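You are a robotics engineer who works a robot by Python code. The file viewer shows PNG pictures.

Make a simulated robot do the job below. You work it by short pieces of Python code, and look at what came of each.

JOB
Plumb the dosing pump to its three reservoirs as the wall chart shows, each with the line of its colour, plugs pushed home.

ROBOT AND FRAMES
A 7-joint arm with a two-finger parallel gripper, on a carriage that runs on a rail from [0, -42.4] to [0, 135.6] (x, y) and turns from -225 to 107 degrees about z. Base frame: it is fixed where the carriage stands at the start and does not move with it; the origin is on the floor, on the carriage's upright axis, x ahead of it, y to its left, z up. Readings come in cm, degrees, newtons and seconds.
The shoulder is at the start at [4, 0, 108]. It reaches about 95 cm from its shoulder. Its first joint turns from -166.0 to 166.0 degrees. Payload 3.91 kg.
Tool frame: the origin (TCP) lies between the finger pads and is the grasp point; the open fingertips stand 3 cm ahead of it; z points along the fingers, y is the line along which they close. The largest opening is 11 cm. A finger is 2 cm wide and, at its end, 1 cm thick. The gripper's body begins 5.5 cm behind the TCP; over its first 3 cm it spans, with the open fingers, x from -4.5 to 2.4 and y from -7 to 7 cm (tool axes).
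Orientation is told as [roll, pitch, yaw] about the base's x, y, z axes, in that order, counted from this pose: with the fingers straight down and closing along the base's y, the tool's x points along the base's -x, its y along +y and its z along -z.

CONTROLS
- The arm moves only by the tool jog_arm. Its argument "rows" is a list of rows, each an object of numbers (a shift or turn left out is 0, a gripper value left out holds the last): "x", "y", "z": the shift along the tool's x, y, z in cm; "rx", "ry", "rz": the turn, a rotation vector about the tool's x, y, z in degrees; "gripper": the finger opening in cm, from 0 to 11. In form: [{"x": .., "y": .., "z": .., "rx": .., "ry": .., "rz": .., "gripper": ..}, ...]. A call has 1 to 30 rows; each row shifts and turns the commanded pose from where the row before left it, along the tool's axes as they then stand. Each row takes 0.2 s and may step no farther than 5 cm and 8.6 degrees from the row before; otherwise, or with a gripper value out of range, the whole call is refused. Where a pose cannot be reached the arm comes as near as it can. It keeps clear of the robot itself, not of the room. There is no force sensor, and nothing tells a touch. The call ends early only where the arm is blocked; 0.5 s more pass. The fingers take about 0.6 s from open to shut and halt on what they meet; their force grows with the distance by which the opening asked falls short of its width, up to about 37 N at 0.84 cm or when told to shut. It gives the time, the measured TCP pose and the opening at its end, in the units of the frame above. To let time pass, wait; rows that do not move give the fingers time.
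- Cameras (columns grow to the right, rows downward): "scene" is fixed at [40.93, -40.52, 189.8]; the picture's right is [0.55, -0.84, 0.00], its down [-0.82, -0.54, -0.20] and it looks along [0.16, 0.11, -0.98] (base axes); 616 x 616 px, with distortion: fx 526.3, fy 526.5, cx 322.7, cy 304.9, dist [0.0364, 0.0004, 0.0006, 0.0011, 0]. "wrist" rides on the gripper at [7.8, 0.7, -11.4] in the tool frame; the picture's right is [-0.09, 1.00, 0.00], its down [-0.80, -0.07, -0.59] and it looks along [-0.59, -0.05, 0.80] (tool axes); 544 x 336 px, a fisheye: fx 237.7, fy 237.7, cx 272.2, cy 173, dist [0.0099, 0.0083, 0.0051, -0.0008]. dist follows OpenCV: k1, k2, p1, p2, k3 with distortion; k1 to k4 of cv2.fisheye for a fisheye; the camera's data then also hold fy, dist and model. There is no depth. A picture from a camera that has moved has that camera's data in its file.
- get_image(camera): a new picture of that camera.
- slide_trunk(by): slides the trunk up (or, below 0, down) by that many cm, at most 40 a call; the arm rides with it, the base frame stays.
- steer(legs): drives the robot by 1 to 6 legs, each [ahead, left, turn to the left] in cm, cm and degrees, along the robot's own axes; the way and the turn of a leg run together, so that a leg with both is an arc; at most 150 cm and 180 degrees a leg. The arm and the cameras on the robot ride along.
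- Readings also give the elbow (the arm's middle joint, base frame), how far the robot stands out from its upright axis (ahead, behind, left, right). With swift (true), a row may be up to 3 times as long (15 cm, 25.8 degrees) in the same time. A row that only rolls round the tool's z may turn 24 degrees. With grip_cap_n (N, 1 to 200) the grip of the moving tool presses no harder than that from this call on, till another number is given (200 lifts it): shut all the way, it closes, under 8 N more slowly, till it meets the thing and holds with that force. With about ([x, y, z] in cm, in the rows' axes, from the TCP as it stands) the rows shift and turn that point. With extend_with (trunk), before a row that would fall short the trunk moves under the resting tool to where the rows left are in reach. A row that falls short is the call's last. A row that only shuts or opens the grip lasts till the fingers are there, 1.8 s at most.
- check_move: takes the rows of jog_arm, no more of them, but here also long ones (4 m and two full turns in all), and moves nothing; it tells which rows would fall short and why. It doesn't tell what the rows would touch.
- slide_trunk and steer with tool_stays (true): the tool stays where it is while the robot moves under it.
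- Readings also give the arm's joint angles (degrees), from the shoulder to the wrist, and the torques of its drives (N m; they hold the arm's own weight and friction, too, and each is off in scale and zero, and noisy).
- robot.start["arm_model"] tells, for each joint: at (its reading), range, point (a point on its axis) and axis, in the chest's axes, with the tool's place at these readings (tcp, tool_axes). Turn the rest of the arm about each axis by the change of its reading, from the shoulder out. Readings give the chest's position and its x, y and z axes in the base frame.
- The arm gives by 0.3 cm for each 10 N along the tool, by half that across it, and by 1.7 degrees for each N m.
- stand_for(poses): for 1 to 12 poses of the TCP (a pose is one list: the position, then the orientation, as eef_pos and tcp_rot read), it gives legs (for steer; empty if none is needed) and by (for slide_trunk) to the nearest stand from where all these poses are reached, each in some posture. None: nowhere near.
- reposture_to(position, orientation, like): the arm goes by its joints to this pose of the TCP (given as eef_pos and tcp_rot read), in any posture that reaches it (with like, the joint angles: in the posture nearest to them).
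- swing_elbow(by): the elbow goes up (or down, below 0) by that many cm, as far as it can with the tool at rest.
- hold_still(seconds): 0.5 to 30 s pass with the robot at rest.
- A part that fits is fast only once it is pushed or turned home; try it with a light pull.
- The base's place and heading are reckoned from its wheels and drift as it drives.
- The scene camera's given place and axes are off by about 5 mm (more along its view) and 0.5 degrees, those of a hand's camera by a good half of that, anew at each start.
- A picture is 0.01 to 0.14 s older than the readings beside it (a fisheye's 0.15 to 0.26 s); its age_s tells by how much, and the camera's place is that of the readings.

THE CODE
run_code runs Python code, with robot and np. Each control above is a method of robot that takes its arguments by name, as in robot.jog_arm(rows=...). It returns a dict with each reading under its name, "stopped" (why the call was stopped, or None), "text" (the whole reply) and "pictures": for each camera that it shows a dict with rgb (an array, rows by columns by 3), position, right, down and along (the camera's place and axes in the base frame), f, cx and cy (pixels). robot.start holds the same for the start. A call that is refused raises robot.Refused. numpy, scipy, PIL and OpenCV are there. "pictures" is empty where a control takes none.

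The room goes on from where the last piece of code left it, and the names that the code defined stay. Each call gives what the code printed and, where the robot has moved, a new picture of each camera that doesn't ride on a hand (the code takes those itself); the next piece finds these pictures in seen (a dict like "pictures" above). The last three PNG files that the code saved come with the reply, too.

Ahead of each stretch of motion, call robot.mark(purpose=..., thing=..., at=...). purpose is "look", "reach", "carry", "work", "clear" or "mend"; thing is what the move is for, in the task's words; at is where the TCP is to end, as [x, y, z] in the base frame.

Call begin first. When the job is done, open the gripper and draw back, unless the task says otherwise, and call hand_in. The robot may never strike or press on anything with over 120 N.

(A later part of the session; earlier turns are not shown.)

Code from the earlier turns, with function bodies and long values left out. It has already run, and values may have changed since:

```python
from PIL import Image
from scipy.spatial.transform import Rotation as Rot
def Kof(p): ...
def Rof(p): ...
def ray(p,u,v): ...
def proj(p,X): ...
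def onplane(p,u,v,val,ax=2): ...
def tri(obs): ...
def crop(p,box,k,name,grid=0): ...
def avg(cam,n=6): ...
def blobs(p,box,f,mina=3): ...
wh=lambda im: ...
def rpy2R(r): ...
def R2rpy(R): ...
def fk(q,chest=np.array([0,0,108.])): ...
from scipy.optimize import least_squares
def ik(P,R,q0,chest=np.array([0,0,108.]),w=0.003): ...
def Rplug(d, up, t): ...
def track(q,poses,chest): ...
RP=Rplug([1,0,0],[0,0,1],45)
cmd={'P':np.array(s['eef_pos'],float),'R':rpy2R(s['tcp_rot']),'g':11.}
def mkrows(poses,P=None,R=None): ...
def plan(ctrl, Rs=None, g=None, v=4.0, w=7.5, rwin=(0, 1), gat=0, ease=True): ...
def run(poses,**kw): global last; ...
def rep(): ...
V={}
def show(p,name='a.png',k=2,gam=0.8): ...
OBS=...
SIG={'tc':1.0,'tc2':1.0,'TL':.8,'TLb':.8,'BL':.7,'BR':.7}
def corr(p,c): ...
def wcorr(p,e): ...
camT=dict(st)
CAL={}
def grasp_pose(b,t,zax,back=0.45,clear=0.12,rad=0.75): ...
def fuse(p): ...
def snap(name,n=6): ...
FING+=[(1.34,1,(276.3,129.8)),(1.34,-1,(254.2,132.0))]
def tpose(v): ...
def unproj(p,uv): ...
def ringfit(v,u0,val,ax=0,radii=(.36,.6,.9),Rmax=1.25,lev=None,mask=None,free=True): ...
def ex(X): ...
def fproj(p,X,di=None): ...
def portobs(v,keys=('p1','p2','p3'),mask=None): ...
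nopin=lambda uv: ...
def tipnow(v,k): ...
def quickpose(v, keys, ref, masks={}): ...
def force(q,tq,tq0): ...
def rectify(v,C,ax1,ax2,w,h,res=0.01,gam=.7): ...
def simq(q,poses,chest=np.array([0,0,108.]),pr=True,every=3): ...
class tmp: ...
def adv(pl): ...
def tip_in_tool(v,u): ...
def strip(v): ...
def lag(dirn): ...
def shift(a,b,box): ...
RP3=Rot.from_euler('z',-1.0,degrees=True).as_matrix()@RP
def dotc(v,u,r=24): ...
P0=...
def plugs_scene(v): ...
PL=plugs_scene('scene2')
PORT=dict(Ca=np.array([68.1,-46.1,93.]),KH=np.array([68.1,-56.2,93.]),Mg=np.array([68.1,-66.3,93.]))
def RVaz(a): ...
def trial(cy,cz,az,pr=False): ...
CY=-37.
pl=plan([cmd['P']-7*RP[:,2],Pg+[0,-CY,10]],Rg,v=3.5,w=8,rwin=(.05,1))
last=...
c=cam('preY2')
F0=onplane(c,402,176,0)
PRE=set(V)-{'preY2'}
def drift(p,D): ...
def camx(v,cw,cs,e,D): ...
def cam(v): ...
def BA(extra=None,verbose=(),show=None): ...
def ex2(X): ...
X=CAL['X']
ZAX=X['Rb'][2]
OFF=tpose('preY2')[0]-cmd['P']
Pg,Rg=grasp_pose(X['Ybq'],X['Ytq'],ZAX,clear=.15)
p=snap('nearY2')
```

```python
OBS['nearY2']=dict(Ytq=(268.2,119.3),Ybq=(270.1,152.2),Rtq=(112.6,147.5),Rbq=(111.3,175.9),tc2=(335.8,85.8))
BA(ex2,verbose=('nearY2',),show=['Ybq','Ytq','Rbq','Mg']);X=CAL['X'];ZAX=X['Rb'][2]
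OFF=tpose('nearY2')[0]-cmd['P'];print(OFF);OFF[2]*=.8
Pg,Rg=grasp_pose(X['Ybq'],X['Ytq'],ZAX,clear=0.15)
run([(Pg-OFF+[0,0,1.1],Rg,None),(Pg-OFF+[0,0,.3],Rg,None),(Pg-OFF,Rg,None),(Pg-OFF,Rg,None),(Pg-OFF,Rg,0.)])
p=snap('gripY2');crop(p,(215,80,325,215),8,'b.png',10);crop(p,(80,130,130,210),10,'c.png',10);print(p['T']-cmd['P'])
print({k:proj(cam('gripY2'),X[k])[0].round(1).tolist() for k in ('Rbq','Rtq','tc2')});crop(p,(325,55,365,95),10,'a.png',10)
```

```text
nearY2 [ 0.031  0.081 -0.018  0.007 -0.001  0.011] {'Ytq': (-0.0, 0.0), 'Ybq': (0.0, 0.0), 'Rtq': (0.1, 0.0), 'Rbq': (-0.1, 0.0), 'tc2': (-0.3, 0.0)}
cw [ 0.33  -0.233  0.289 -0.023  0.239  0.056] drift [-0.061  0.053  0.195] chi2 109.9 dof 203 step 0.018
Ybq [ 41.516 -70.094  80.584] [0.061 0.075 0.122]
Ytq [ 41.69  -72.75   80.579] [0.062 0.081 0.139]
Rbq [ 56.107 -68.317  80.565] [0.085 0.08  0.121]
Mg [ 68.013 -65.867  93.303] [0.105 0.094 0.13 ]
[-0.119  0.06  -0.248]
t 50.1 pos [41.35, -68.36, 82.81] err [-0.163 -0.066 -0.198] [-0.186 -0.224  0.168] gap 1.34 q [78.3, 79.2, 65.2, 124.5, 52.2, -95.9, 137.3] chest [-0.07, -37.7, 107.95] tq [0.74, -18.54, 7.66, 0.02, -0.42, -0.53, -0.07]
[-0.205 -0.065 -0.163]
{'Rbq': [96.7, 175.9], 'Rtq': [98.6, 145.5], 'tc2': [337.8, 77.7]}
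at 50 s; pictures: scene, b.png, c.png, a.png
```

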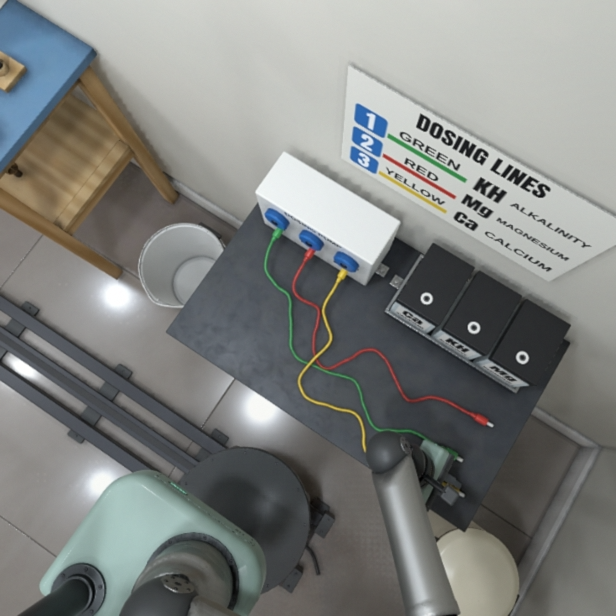

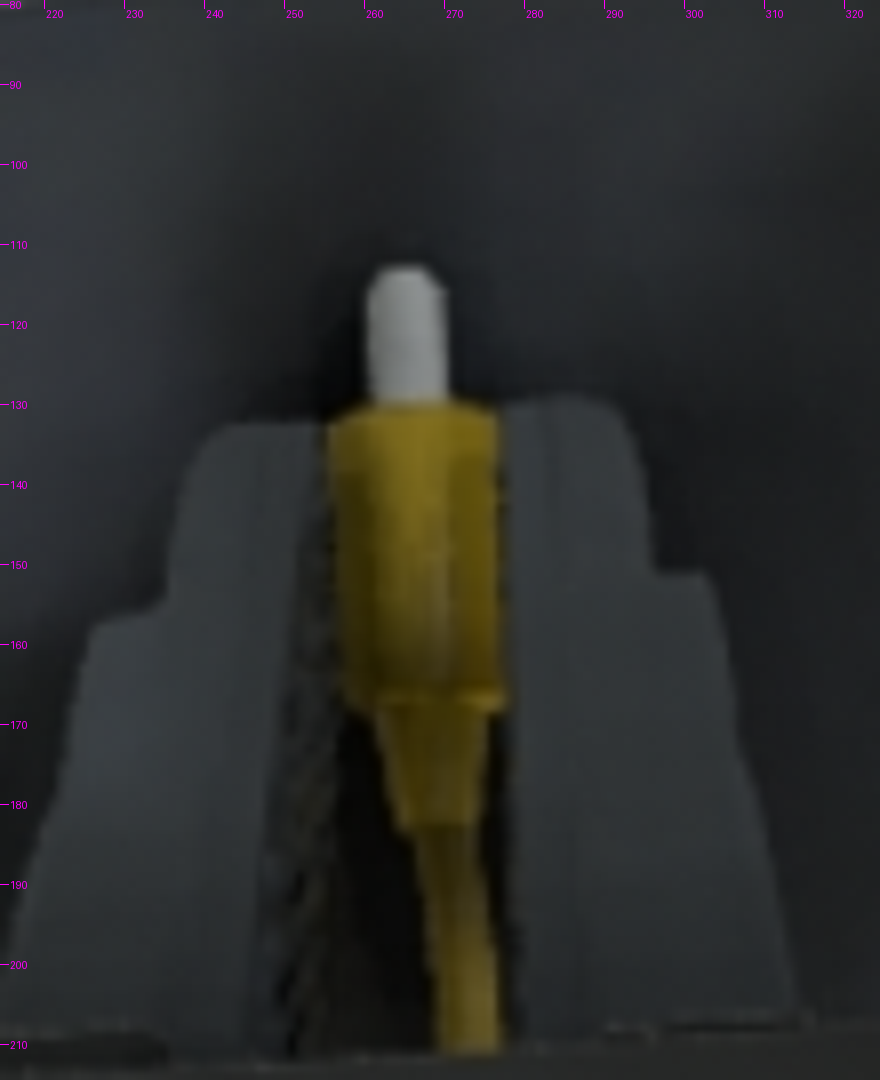

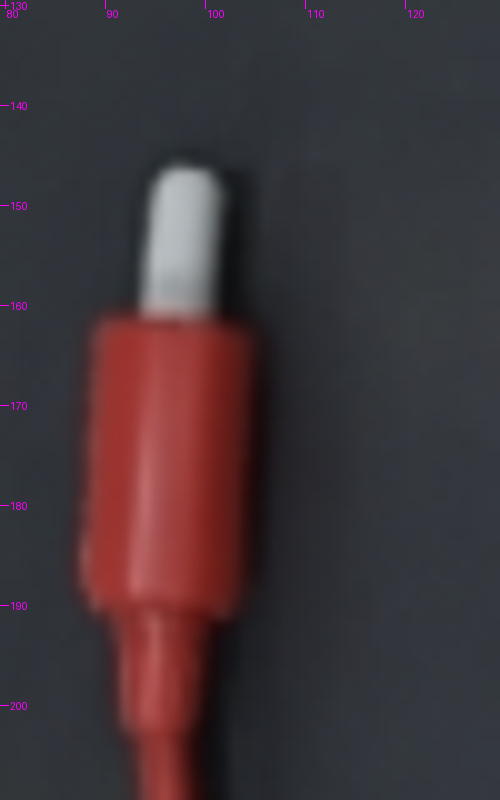

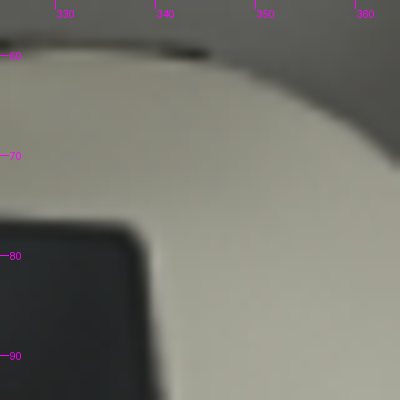

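```python
OBS['gripY2']=dict(Rtq=(98.4,145.8),Rbq=(96.4,176.0),tc2=(339.0,77.0))
BA(ex2,verbose=('gripY2',),show=['Mg']);X=CAL['X'];ZAX=X['Rb'][2]
tipT=tip_in_tool('gripY2',(265.2,112.6));print(tipT)
PORT={k:onplane(cam('scene2'),*OBS['scene2'][k],X['Mg'][2]) for k in ('Ca','KH','Mg')};print(PORT)
import itertools
HP=np.array(list(itertools.product((5.8,9.8),(-1.3,2.7),(-13.4,-9.4)))+list(itertools.product((-4.5,2.4),(-7.2,0,7.2),(-5.5,-8.5,-12)))+list(itertools.product((-4.5,4.5),(-4.5,4.5),(-16,-20,-24)))+list(itertools.product((-1,1),(-2,2),(3,))))
BOX=[((64.8,-71.5,0),(80,-41,93.3)),((65,-34.6,0),(80,-8.4,96.5)),((36,-77,0),(80,-4,79.85)),((78,-200,0),(200,200,300))]
def clearance(pl,plug=True):
    out=[]
    for P,R,_ in pl:
        W=P+(np.vstack([HP,tipT]) if plug else HP)@R.T
        out.append(min(np.linalg.norm(np.maximum(0,np.maximum(np.array(a)-W,W-np.array(b))),axis=1).min() for a,b in BOX))
    return np.round(out,1)
RV=RVaz(55);OFF=np.array([-.12,0,-.15]);Ps=PORT['Ca']+[0,0,1.4]-RV@tipT-OFF
pl=plan([cmd['P']+[0,0,14],Ps+[-10,-14,9],Ps+[0,0,7],Ps+[0,0,.9]],RV,v=3.3,w=7,rwin=(.1,.85))+[(Ps+[0,0,.3],RV,None),(Ps,RV,None)]
print(len(pl),clearance(pl));simq(last['joint angles'],pl,chest=np.array(last['chest position']),every=4)
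c=robot.check_move(rows=mkrows(pl))['text'];print(c)
if c.startswith('every') and clearance(pl)[1:].min()>.9:
    robot.mark(purpose='carry',thing='yellow line, plug to Ca reservoir',at=(PORT['Ca']-[0,0,1.5]-RV@tipT).round(1).tolist())
    run(pl);p=snap('mCa');show(p,'a.png');crop(p,(215,60,325,215),7,'b.png',10)
    Image.fromarray(np.hstack([strip(v) for v in ('gripY2','mCa')])).save('c.png')
```

```text
gripY2 [ 0.009 -0.012 -0.029  0.001  0.    -0.003] {'Rtq': (0.0, -0.1), 'Rbq': (0.0, 0.1), 'tc2': (-0.5, 0.3)}
cw [ 0.33  -0.232  0.291 -0.022  0.24   0.055] drift [-0.065  0.05   0.2  ] chi2 111.0 dof 209 step 0.018
Mg [ 68.006 -65.858  93.31 ] [0.102 0.087 0.129]
[1.543 0.007 4.725]
{'Ca': array([ 67.962, -45.741,  93.31 ]), 'KH': array([ 67.994, -55.806,  93.31 ]), 'Mg': array([ 68.015, -65.858,  93.31 ])}
21 [ 1.9  5.   7.   9.  10.6 12.1 13.4 13.3 12.  11.  10.2  9.6  8.4  7.5
  6.9  6.5  5.9  4.   2.5  1.9  1.6]
0 [ 79.  78.  68. 125.  55. -96. 136.] 0.0 [ 15. -74. 115.]
4 [ 83.  76.  88. 118.  77. -94. 129.] 0.0 [ 12. -74. 117.]
8 [ 79.  80. 101. 103.  96. -92. 131.] 0.0 [ 15. -74. 115.]
12 [ 72.  87. 108.  92. 106. -85. 138.] 0.0 [ 19. -73. 111.]
16 [ 64.  95. 110.  87. 109. -72. 146.] 0.0 [ 24. -70. 106.]
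20 [ 62.  97. 107.  87. 105. -68. 146.] 0.0 [ 25. -69. 104.]
every row is in reach
t 54.6 pos [66.43, -47.38, 99.36] err [-0.367  0.208  0.068] [-0.077 -0.462  0.175] gap 1.34 q [62.3, 96.8, 106.5, 87.9, 106.0, -67.5, 146.4] chest [0.07, -37.6, 107.67] tq [0.97, -22.51, 9.83, 1.91, 0.54, 0.75, -0.05]
at 55 s; pictures: scene, a.png, b.png, c.png
```

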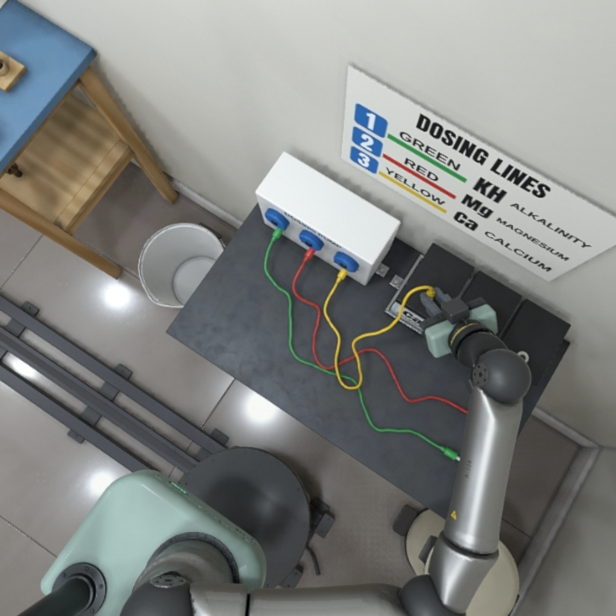

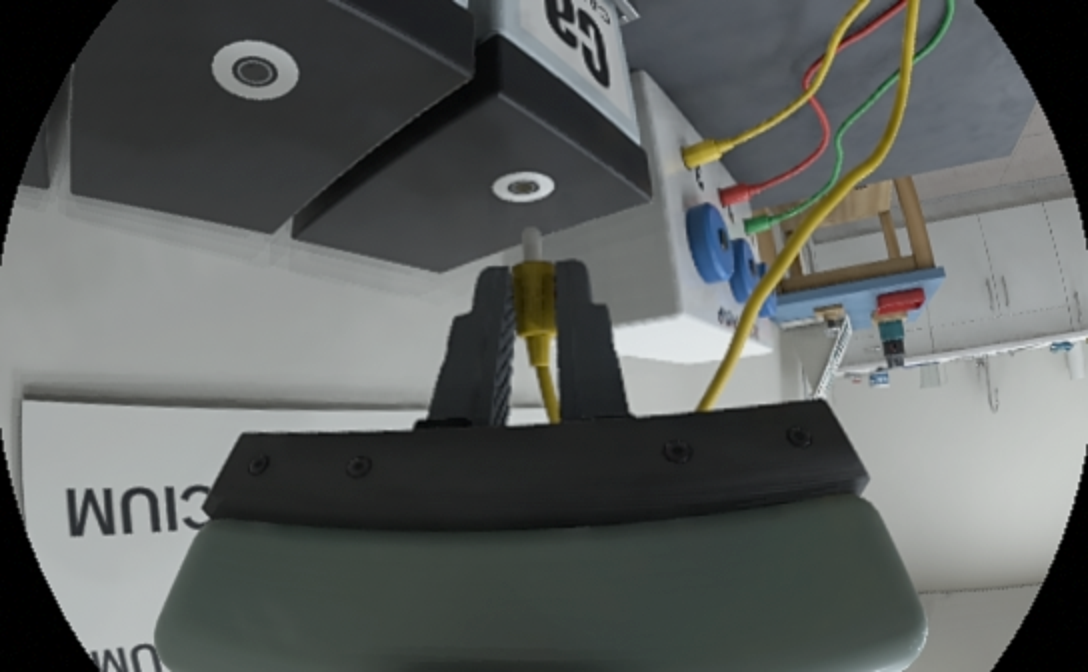

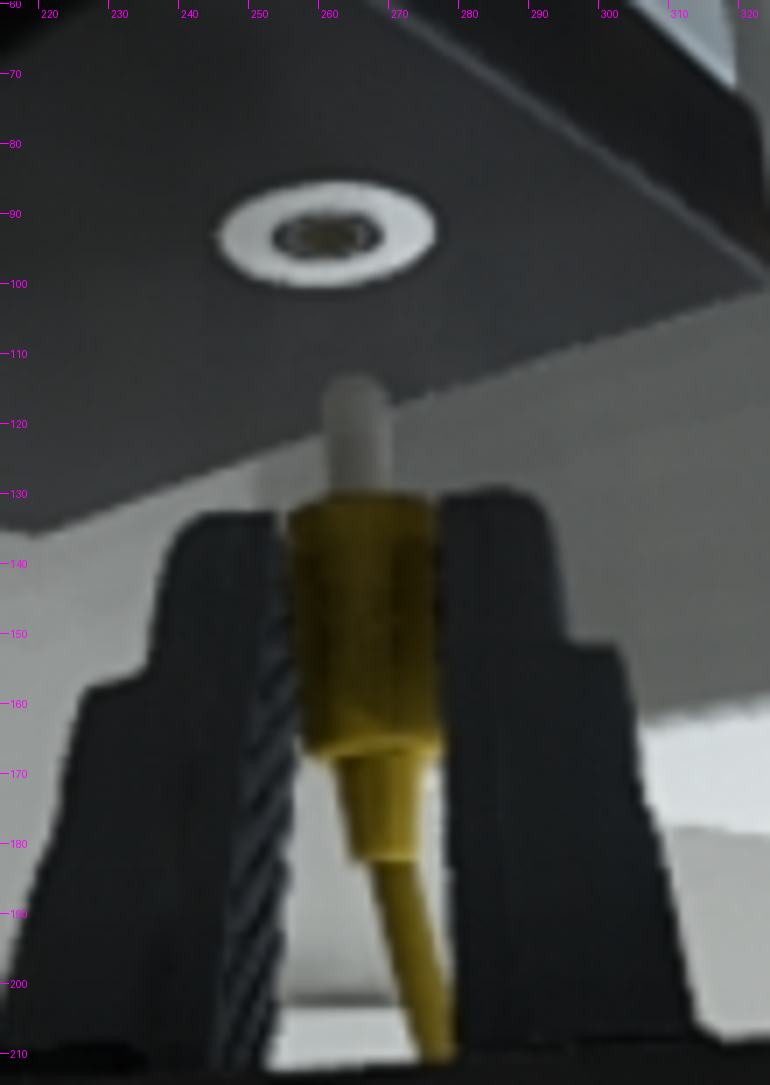

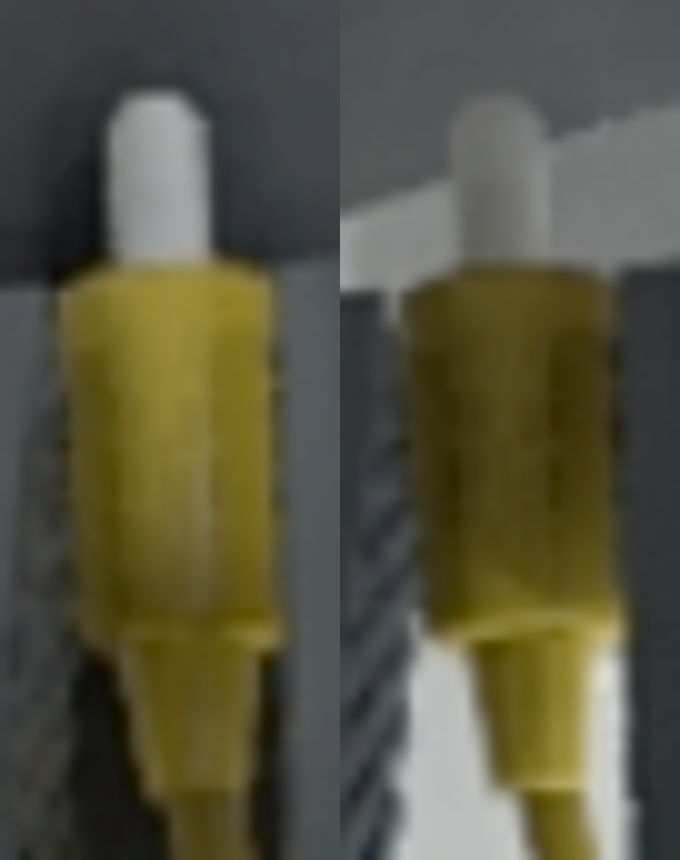

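```python
OBS['mCa']={}
OBS['mCa']['Ca']=ringfit('mCa',(261.3,92.8),93.3,ax=2,radii=(.55,1.13),Rmax=1.7)
OBS['mCa']['KH']=ringfit('mCa',(127.3,34.8),93.3,ax=2,radii=(.55,1.13),Rmax=1.7)
def ex3(X): return ex2(X)+list((X['Ca']+X['Mg']-2*X['KH'])/.02)
BA(ex3,verbose=('mCa','scene2','preY2'),show=['Ca','KH','Mg']);X=CAL['X']
tipT=tipT-.02*np.array([.707,0,.707]);d=tipnow('mCa','Ca');print('in tool frame',cmd['R'].T@d, 'along az',d@np.array([np.cos(np.radians(55)),np.sin(np.radians(55)),0]))
```

```text
mCa [261.4   93.38] [ 67.934 -45.607  93.3  ] blur,radii [0.905 0.588 1.121] rms 10.9
mCa [127.07  35.54] [ 67.932 -55.659  93.3  ] blur,radii [0.616 0.593 1.118] rms 8.1
scene2  {'Ybq': (-0.1, -0.2), 'Ytq': (0.3, -0.0), 'Rbq': (0.1, 0.3), 'Rtq': (-0.1, 0.0), 'Ca': (0.0, -0.0), 'KH': (-0.1, 0.0), 'Mg': (-0.0, 0.0)}
preY2 [-0.034 -0.054  0.066  0.001 -0.01  -0.018] {'Ybq': (0.0, -0.2), 'Ytq': (0.2, 0.1), 'Rbq': (-0.0, 0.0), 'Rtq': (-0.2, 0.0), 'tc2': (0.1, -0.1), 'Mg': (-0.0, -0.0)}
mCa [ 0.016 -0.052  0.015 -0.022 -0.002  0.016] {'Ca': (0.0, -0.0), 'KH': (-0.0, 0.0)}
cw [ 0.33  -0.214  0.263 -0.014  0.245  0.004] drift [-0.099  0.136  0.186] chi2 113.0 dof 216 step 0.018
Ca [ 67.948 -45.67   93.323] [0.077 0.083 0.078]
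KH [ 67.972 -55.731  93.321] [0.076 0.066 0.078]
Mg [ 67.998 -65.791  93.322] [0.083 0.062 0.078]
true-cmd [-0.335  0.186  0.024] [-0.131 -0.374  0.229] tip [ 67.769 -45.559  94.908] to port [ 0.179 -0.111 -1.585]
in tool frame [ 1.112 -0.21   1.129] along az 0.011731084419386873
at 55 s; pictures: none, as the robot has not moved
```

```python
def tipu(): return fproj(corr(camT,CAL['cw']),tipT)[0]
def vpose(v,keys):
    tu=tipu();m=lambda uv: ~((abs(uv[:,0]-tu[0])<7)&(uv[:,1]>tu[1]-2.))
    U={k:ringfit(v,fproj(cam(v),CAL['X'][k])[0],CAL['X'][k][2],ax=2,radii=(.59,1.12),Rmax=1.7,free=False,mask=m) for k in keys}
    def f(e):
        p=wcorr(corr(V[v],CAL['cw']),e);return np.r_[((fproj(p,np.array([CAL['X'][k] for k in keys]))-np.array([U[k] for k in keys]))/.15).ravel(),e[:3]/.1,e[3:]/.08]
    e=least_squares(f,np.zeros(6)).x;CAL['E'][v]=e;print('e',e);return tipnow(v,keys[0])
robot.mark(purpose='work',thing='yellow line, push plug home in Ca reservoir',at=(cmd['P']+d-[0,0,1.5]).round(1).tolist())
P0=cmd['P']+d*[.8,.8,1];UP=np.array([0,0,1.])
run([(P0+z*UP,RV,None) for z in (1.1,.6,.4)]);p=snap('m2Ca');crop(p,(215,60,325,215),7,'a.png',10);d=vpose('m2Ca',['Ca','KH'])
if np.hypot(*d[:2])<.2:
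    P0=cmd['P']+d;tq0=last['joint torques']
    run([(P0-z*UP,RV,None) for z in (-.2,.1,.45,.8)]);print('lag',lag(-UP),'F',force(last['joint angles'],last['joint torques'],tq0))
    if lag(-UP)<0.42:
        run([(P0-z*UP,RV,None) for z in (1.15,1.45,1.7,1.9,1.9)]);print('F',force(last['joint angles'],last['joint torques'],tq0))
    p=snap('hCa');crop(p,(215,60,325,215),7,'b.png',10);show(p,'c.png')
```

```text
t 55.6 pos [66.6, -47.55, 98.17] err [-0.341  0.126  0.063] [-0.199 -0.464  0.205] gap 1.34 q [62.5, 97.6, 105.7, 87.8, 105.6, -66.8, 145.7] chest [0.07, -37.6, 107.67] tq [0.97, -22.11, 9.68, 1.93, 0.53, 0.78, -0.01]
m2Ca [264.58 109.32] [ 68.219 -45.347  93.323] blur,radii [1.158] rms 14.4
m2Ca [124.54  55.92] [ 68.255 -55.71   93.321] blur,radii [0.838] rms 10.9
e [ 0.019  0.041 -0.207  0.017  0.002 -0.019]
true-cmd [-0.37   0.153 -0.081] [-0.211 -0.42   0.158] tip [ 67.882 -45.689  93.616] to port [ 0.066  0.018 -0.294]
t 57.0 pos [66.74, -47.6, 97.04] err [-0.266  0.058  0.027] [ 0.171 -0.632  0.274] gap 1.34 q [62.7, 98.5, 105.0, 87.8, 105.3, -65.9, 144.9] chest [0.06, -37.58, 107.67] tq [2.58, -21.17, 8.17, 1.0, -0.19, 0.07, -0.11]
lag 0.02687944870703518 F [-0.753 -2.707 -3.239]
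t 58.0 pos [66.57, -47.6, 96.23] err [-0.436  0.058  0.317] [ 0.501 -0.858  0.272] gap 1.34 q [63.0, 99.3, 104.5, 88.0, 105.1, -65.0, 144.3] chest [0.02, -37.56, 107.68] tq [3.03, -18.37, 3.85, 0.12, -0.89, -1.41, -0.08]
F [ -2.408  -3.573 -11.228]
at 58 s; pictures: scene, a.png, b.png, c.png
```

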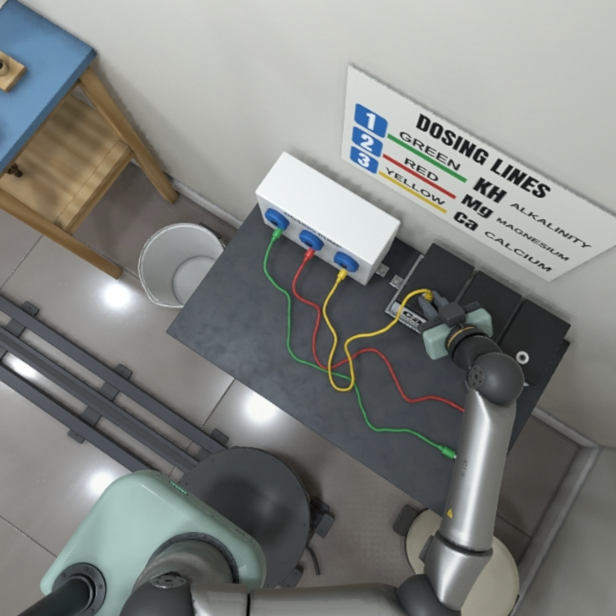

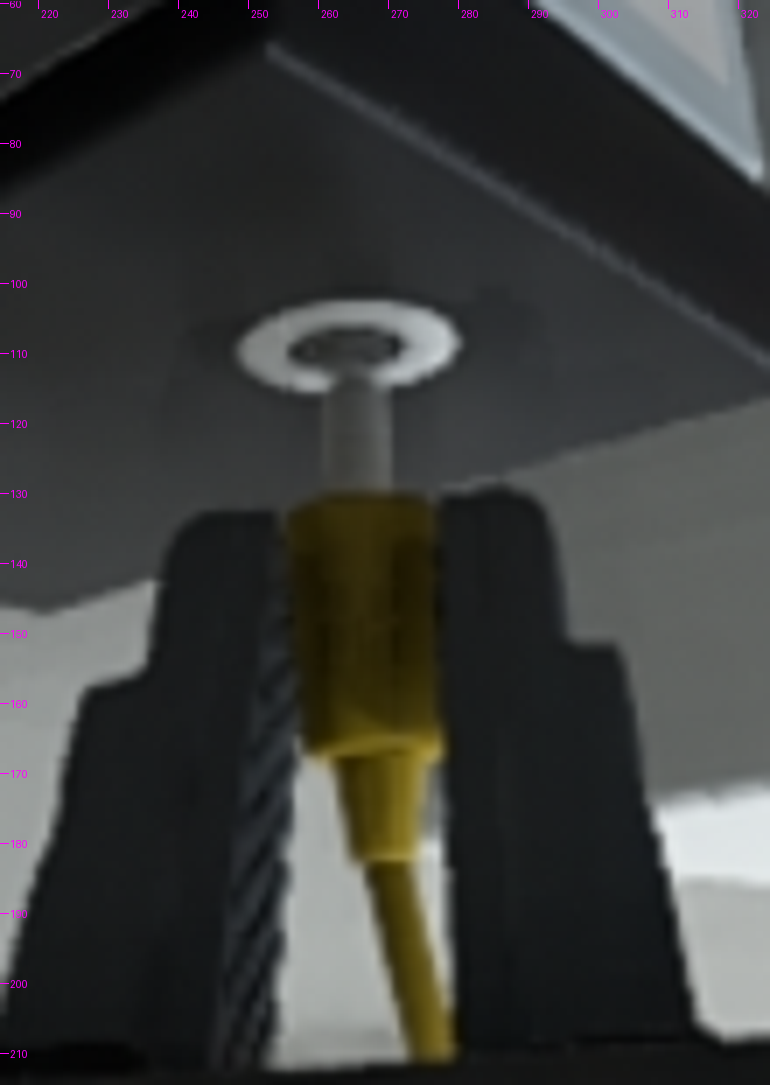

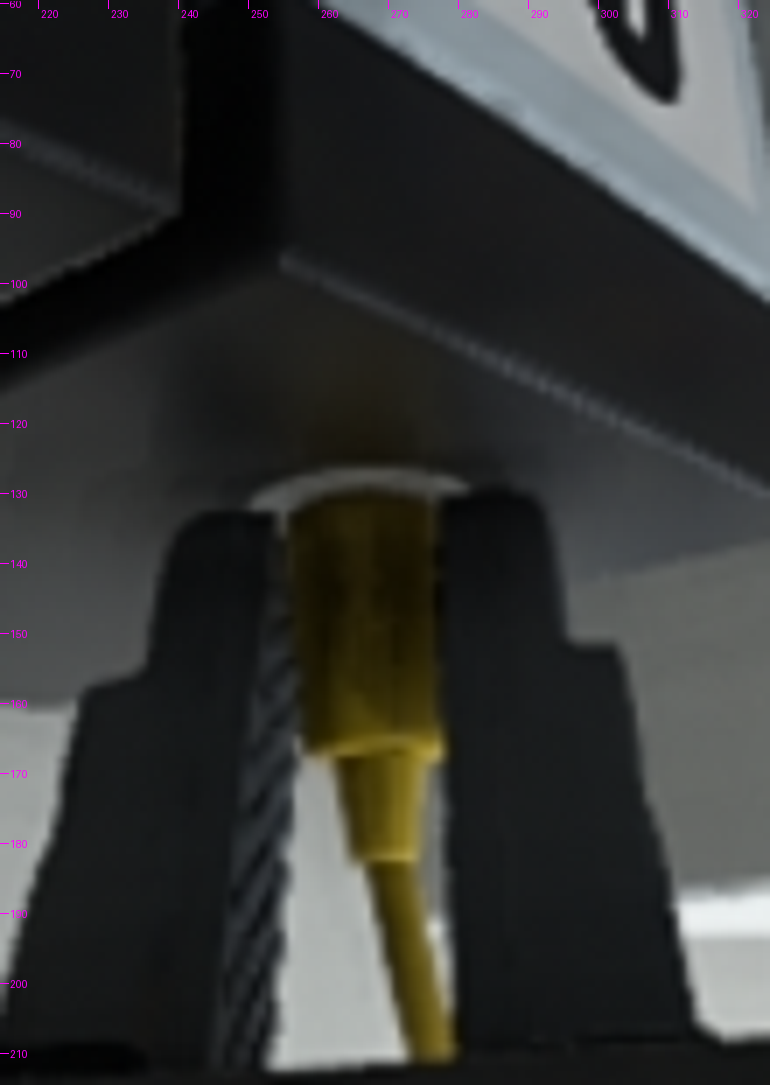

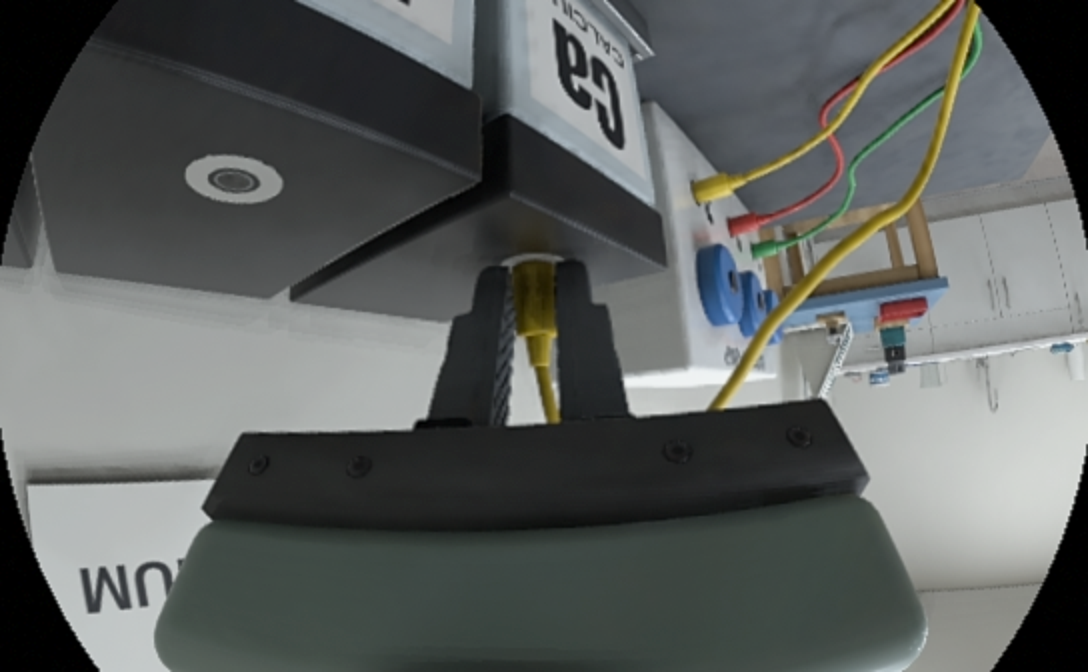

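```python
robot.mark(purpose='work',thing='yellow line, light pull on plug in Ca reservoir',at=(P0-1.1*UP).round(1).tolist())
run([(P0-z*UP,RV,None) for z in (1.55,1.3,1.1,1.1)]);print('F',force(last['joint angles'],last['joint torques'],tq0))
p=snap('uCa');crop(p,(215,60,325,215),7,'b.png',10)
print('ring',shift('hCa','uCa',(245,120,287,136)))
V['scene3']=avg('scene');crop(V['scene3'],(280,230,580,530),4,'a.png',20)
```

```text
t 58.9 pos [66.64, -47.6, 96.35] err [-0.366  0.058 -0.363] [-0.164  0.114  0.6  ] gap 1.34 q [62.3, 99.4, 105.1, 87.4, 104.4, -66.7, 144.8] chest [0.05, -37.62, 107.88] tq [2.26, -24.74, 12.3, 0.44, 0.14, 1.71, -0.08]
F [ 2.417 -2.989  4.287]
ring (array([0.04, 1.04], dtype=float32), 0.888)
at 59 s; pictures: scene, b.png, a.png
```

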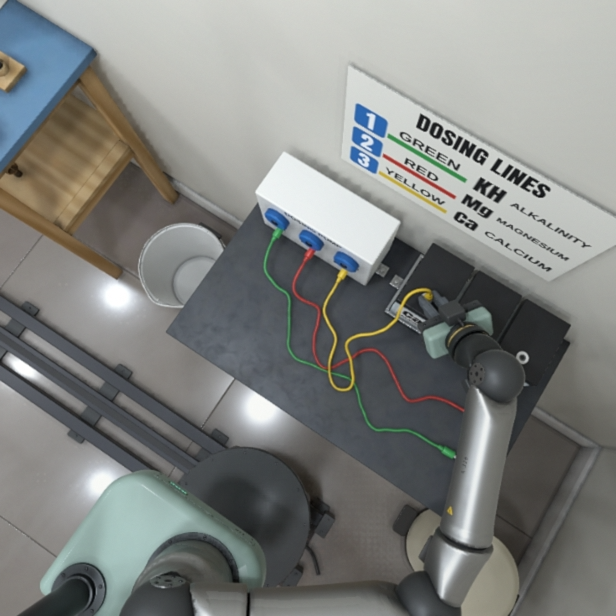

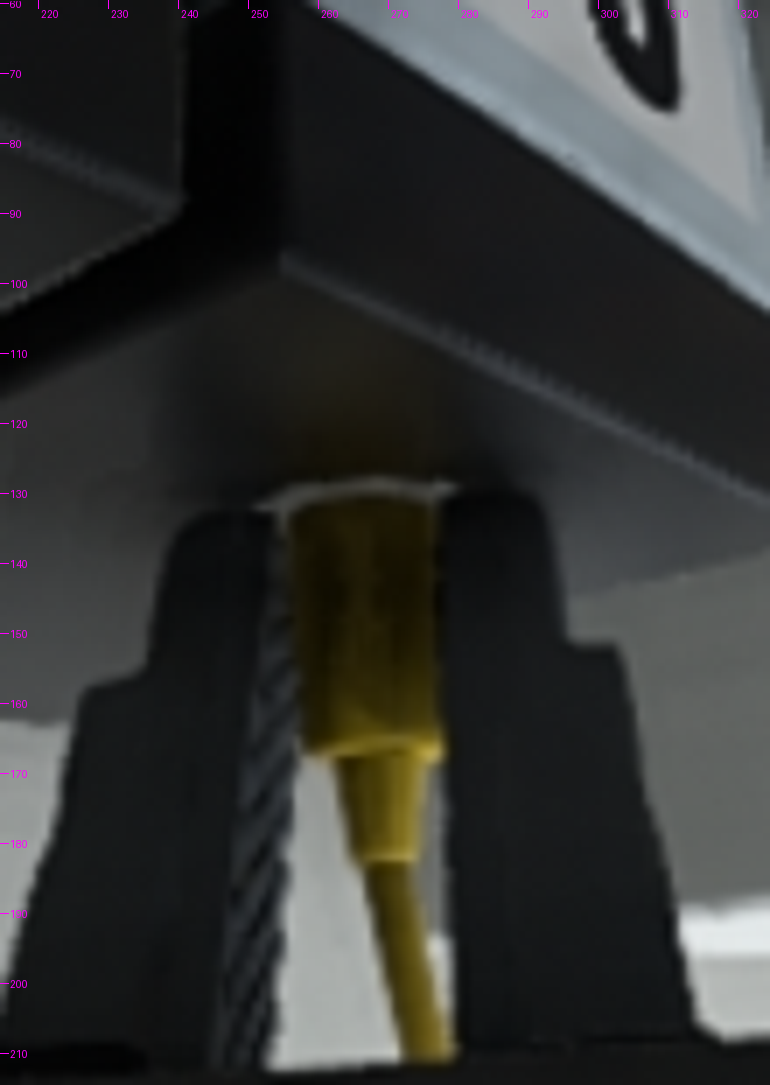

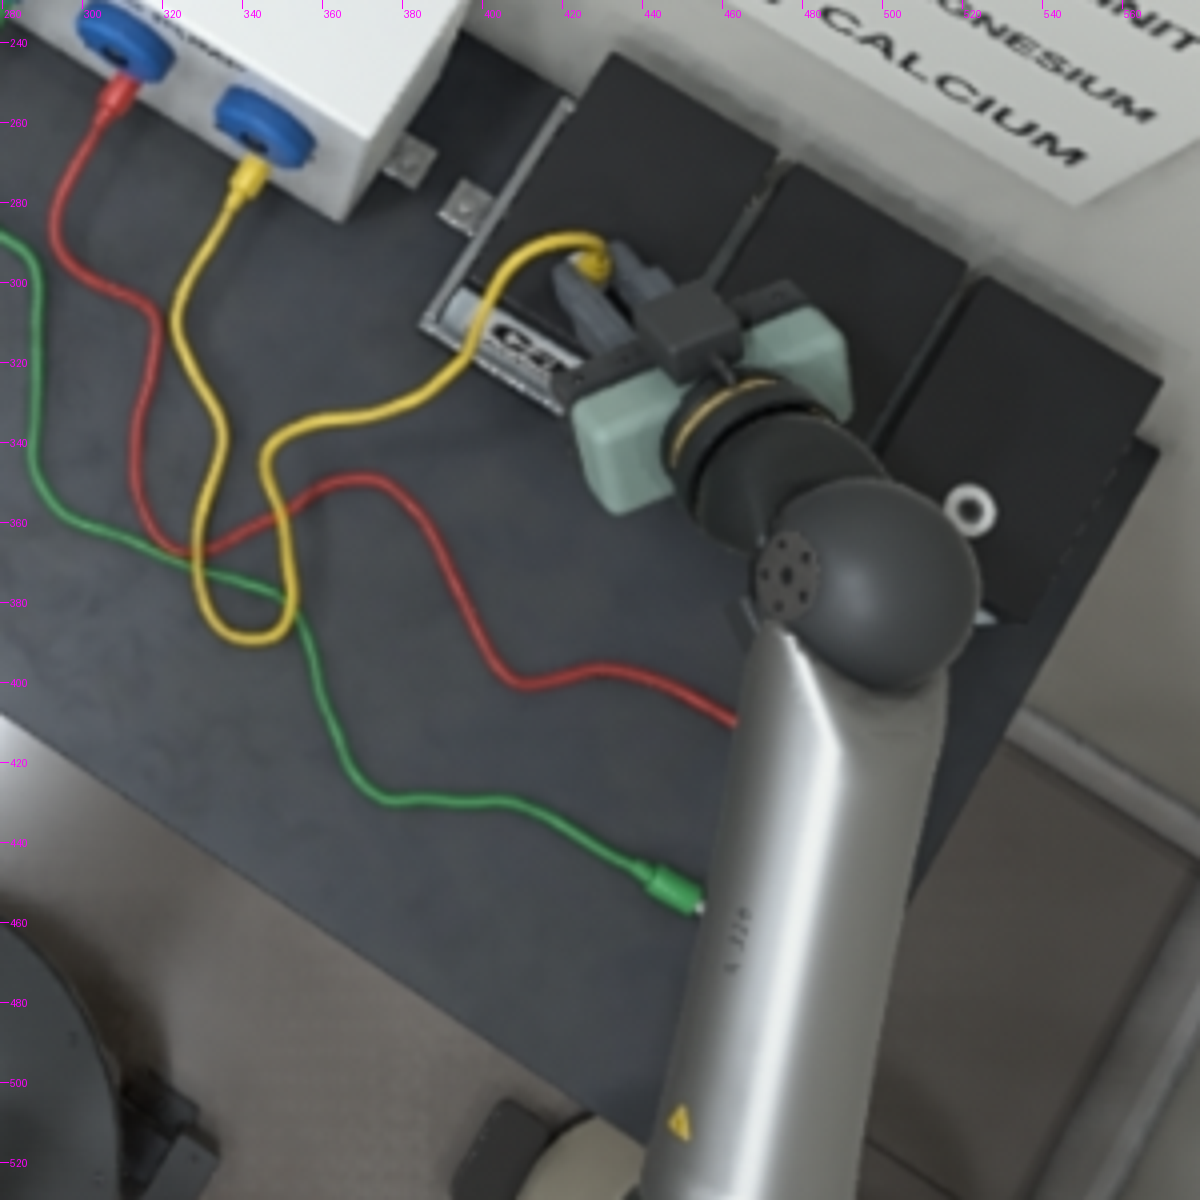

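```python
robot.mark(purpose='clear',thing='yellow line, plug in Ca reservoir',at=(cmd['P']-3*RV[:,2]).round(1).tolist())
gb=onplane(cam('scene3'),448.0,452.0,ZAX);gt=gb+2.6*np.array([np.cos(np.radians(-87.5)),np.sin(np.radians(-87.5)),0]);print(gb)
Pn=P0-1.35*UP
run([(Pn,RV,2.9),(Pn,RV,2.9)]+[(Pn-a*RV[:,2],RV,None) for a in (1.,3.)])
Pg,Rg=grasp_pose(gb,gt,ZAX,clear=0.15);OFF=np.array([-.15,0,-.2])
pl=plan([cmd['P']-7*RV[:,2],Pg+[2,0,20],Pg+[0,0,7],Pg-OFF+[0,0,2.2]],Rg,v=3.8,w=8,rwin=(.03,.85));print(len(pl),clearance(pl,False));simq(last['joint angles'],pl,chest=np.array(last['chest position']),every=5)
c=robot.check_move(rows=mkrows(pl))['text'];print(c)
if c.startswith('every') and clearance(pl,False).min()>1.5:
    robot.mark(purpose='reach',thing='green line, reservoir-end plug',at=Pg.round(1).tolist())
    run(pl);p=snap('nearG2');show(p,'a.png');crop(p,(215,90,325,215),8,'b.png',10)
    u=fproj(cam('nearG2'),np.array([CAL['X'][k] for k in ('Rbq','Rtq','tc2')]));print(u);crop(p,(135,80,195,170),10,'c.png',10)
```

```text
[ 47.03  -66.037  80.585]
t 60.9 pos [65.38, -49.25, 98.69] err [-0.409  0.146  0.106] [-0.242 -0.349  0.076] gap 2.92 q [64.8, 97.8, 106.3, 88.7, 106.3, -68.1, 144.7] chest [0.04, -37.64, 107.9] tq [1.06, -22.44, 9.31, 1.8, 0.48, 0.77, -0.07]
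15 [ 3.4  4.2  4.7  5.4  6.3  7.   8.   9.2 10.4  9.6  9.   9.2  7.8  4.4
  2.5]
0 [ 65.  96. 107.  88. 107. -70. 144.] 0.0 [ 23. -71. 105.]
5 [ 70.  81. 100.  95. 100. -88. 136.] 0.0 [ 20. -72. 115.]
10 [ 73.  72.  84. 113.  79. -95. 134.] 0.0 [ 18. -71. 119.]
14 [ 67.  76.  67. 118.  62. -97. 140.] 0.0 [ 22. -71. 116.]
every row is in reach
t 64.5 pos [46.78, -64.06, 85.26] err [-0.318  0.115  0.045] [-0.288 -0.294  0.084] gap 2.92 q [67.2, 75.6, 66.7, 118.4, 61.7, -97.1, 140.6] chest [0.04, -37.64, 107.93] tq [1.22, -19.68, 7.89, -0.77, -0.31, -0.56, -0.12]
[[164.597 134.303]
 [165.773 106.857]
 [378.739  55.014]]
at 64 s; pictures: scene, a.png, b.png, c.png
```

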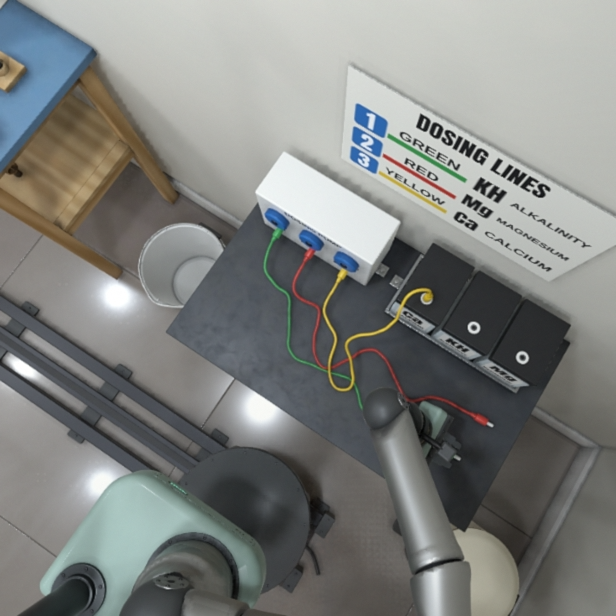

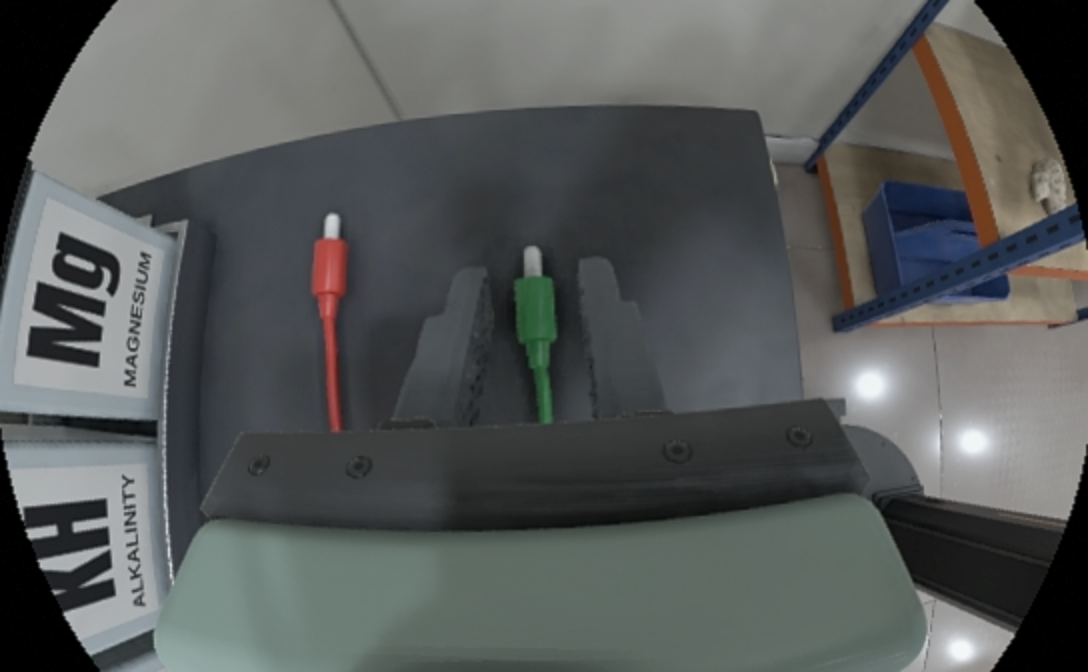

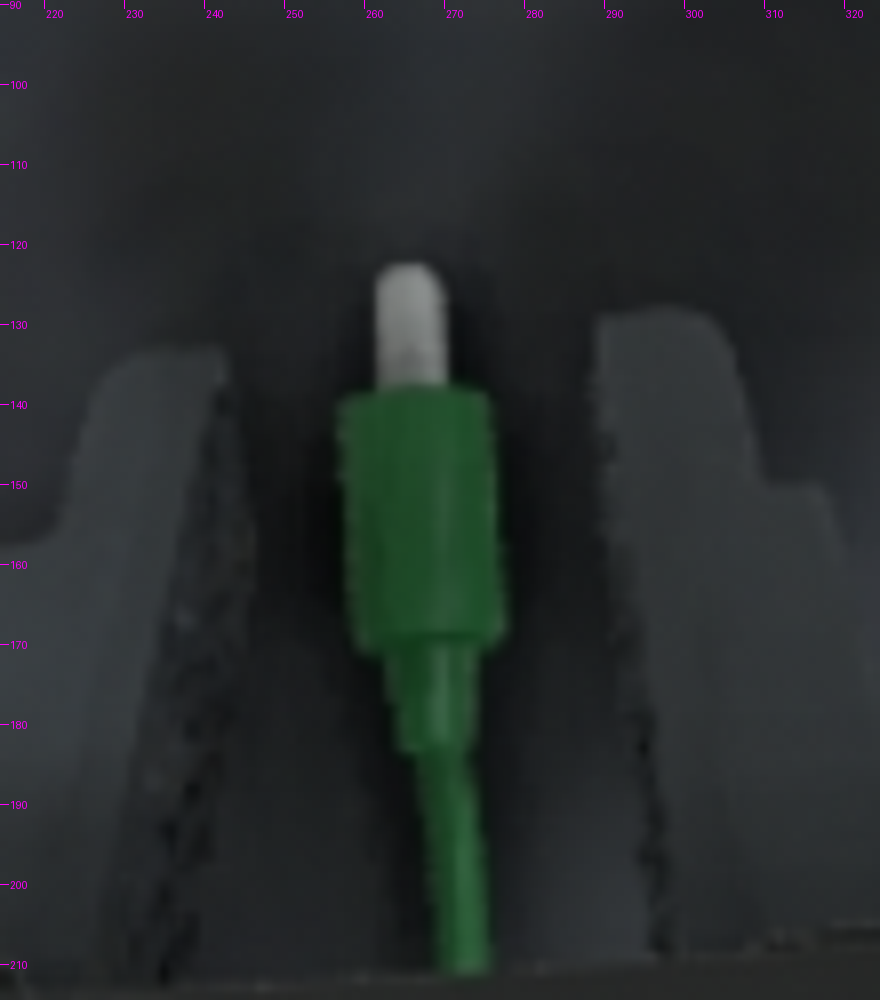

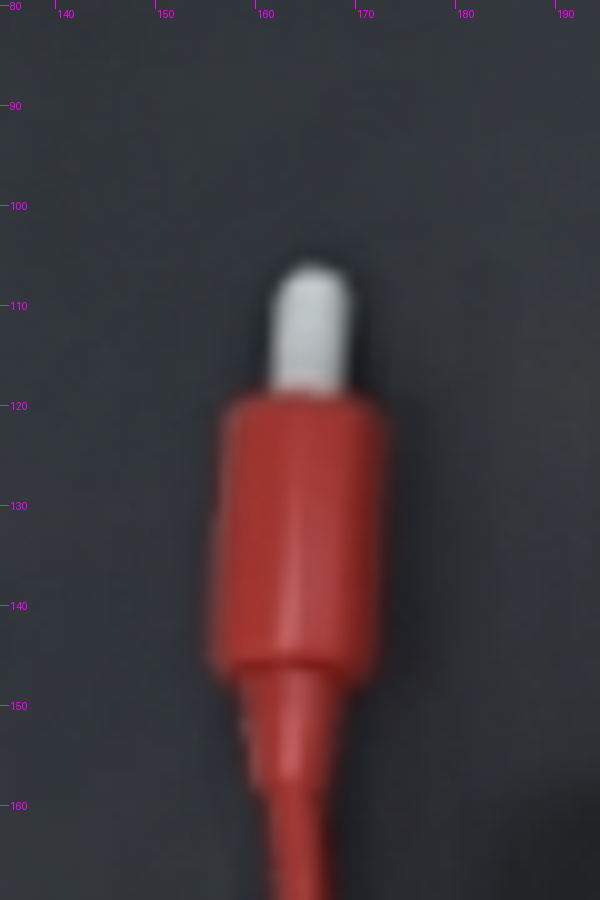

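```python
OBS['nearG2']=dict(Rtq=(165.8,106.0),Rbq=(164.4,133.6),tc2=(379.3,55.0))
BA(ex3,verbose=('nearG2',),show=['KH']);X=CAL['X'];ZAX=X['Rb'][2]
gb=onplane(cam('nearG2'),267.2,154.1,ZAX);gt=onplane(cam('nearG2'),265.4,122.2,ZAX);print(gb,gt)
OFF=tpose('nearG2')[0]-cmd['P'];print(OFF);OFF[2]=min(OFF[2],0)-.03
Pg,Rg=grasp_pose(gb,gt,ZAX,clear=0.15,back=.48)
run([(Pg-OFF+[0,0,1.3],Rg,None),(Pg-OFF+[0,0,.35],Rg,None),(Pg-OFF,Rg,None),(Pg-OFF,Rg,None),(Pg-OFF,Rg,0.)])
p=snap('gripG2');crop(p,(215,80,325,215),8,'b.png',10);print(p['T']-cmd['P'])
print(fproj(cam('gripG2'),np.array([CAL['X'][k] for k in ('Rbq','Rtq','tc2')])));crop(p,(120,75,180,165),10,'c.png',10);crop(p,(370,20,410,60),10,'a.png',10)
```

```text
nearG2 [ 0.005  0.036 -0.032  0.003  0.006  0.016] {'Rtq': (-0.0, 0.1), 'Rbq': (0.1, 0.0), 'tc2': (-0.3, -0.5)}
cw [ 0.33  -0.211  0.259 -0.015  0.244  0.003] drift [-0.098  0.128  0.181] chi2 114.2 dof 222 step 0.018
KH [ 67.968 -55.741  93.33 ] [0.074 0.063 0.077]
[ 47.035 -65.999  80.62 ] [ 47.147 -68.65   80.62 ]
[-0.35   0.141  0.019]
t 65.8 pos [46.86, -64.24, 82.86] err [-0.445  0.008 -0.02 ] [-0.291 -0.224  0.198] gap 1.31 q [66.1, 77.5, 64.1, 116.9, 59.6, -96.0, 141.6] chest [0.04, -37.64, 107.92] tq [0.77, -19.58, 7.84, -0.55, -0.4, -0.68, -0.06]
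[-0.357  0.005 -0.004]
[[152.622 126.838]
 [154.855  96.676]
 [389.501  42.201]]
at 66 s; pictures: scene, b.png, c.png, a.png
```

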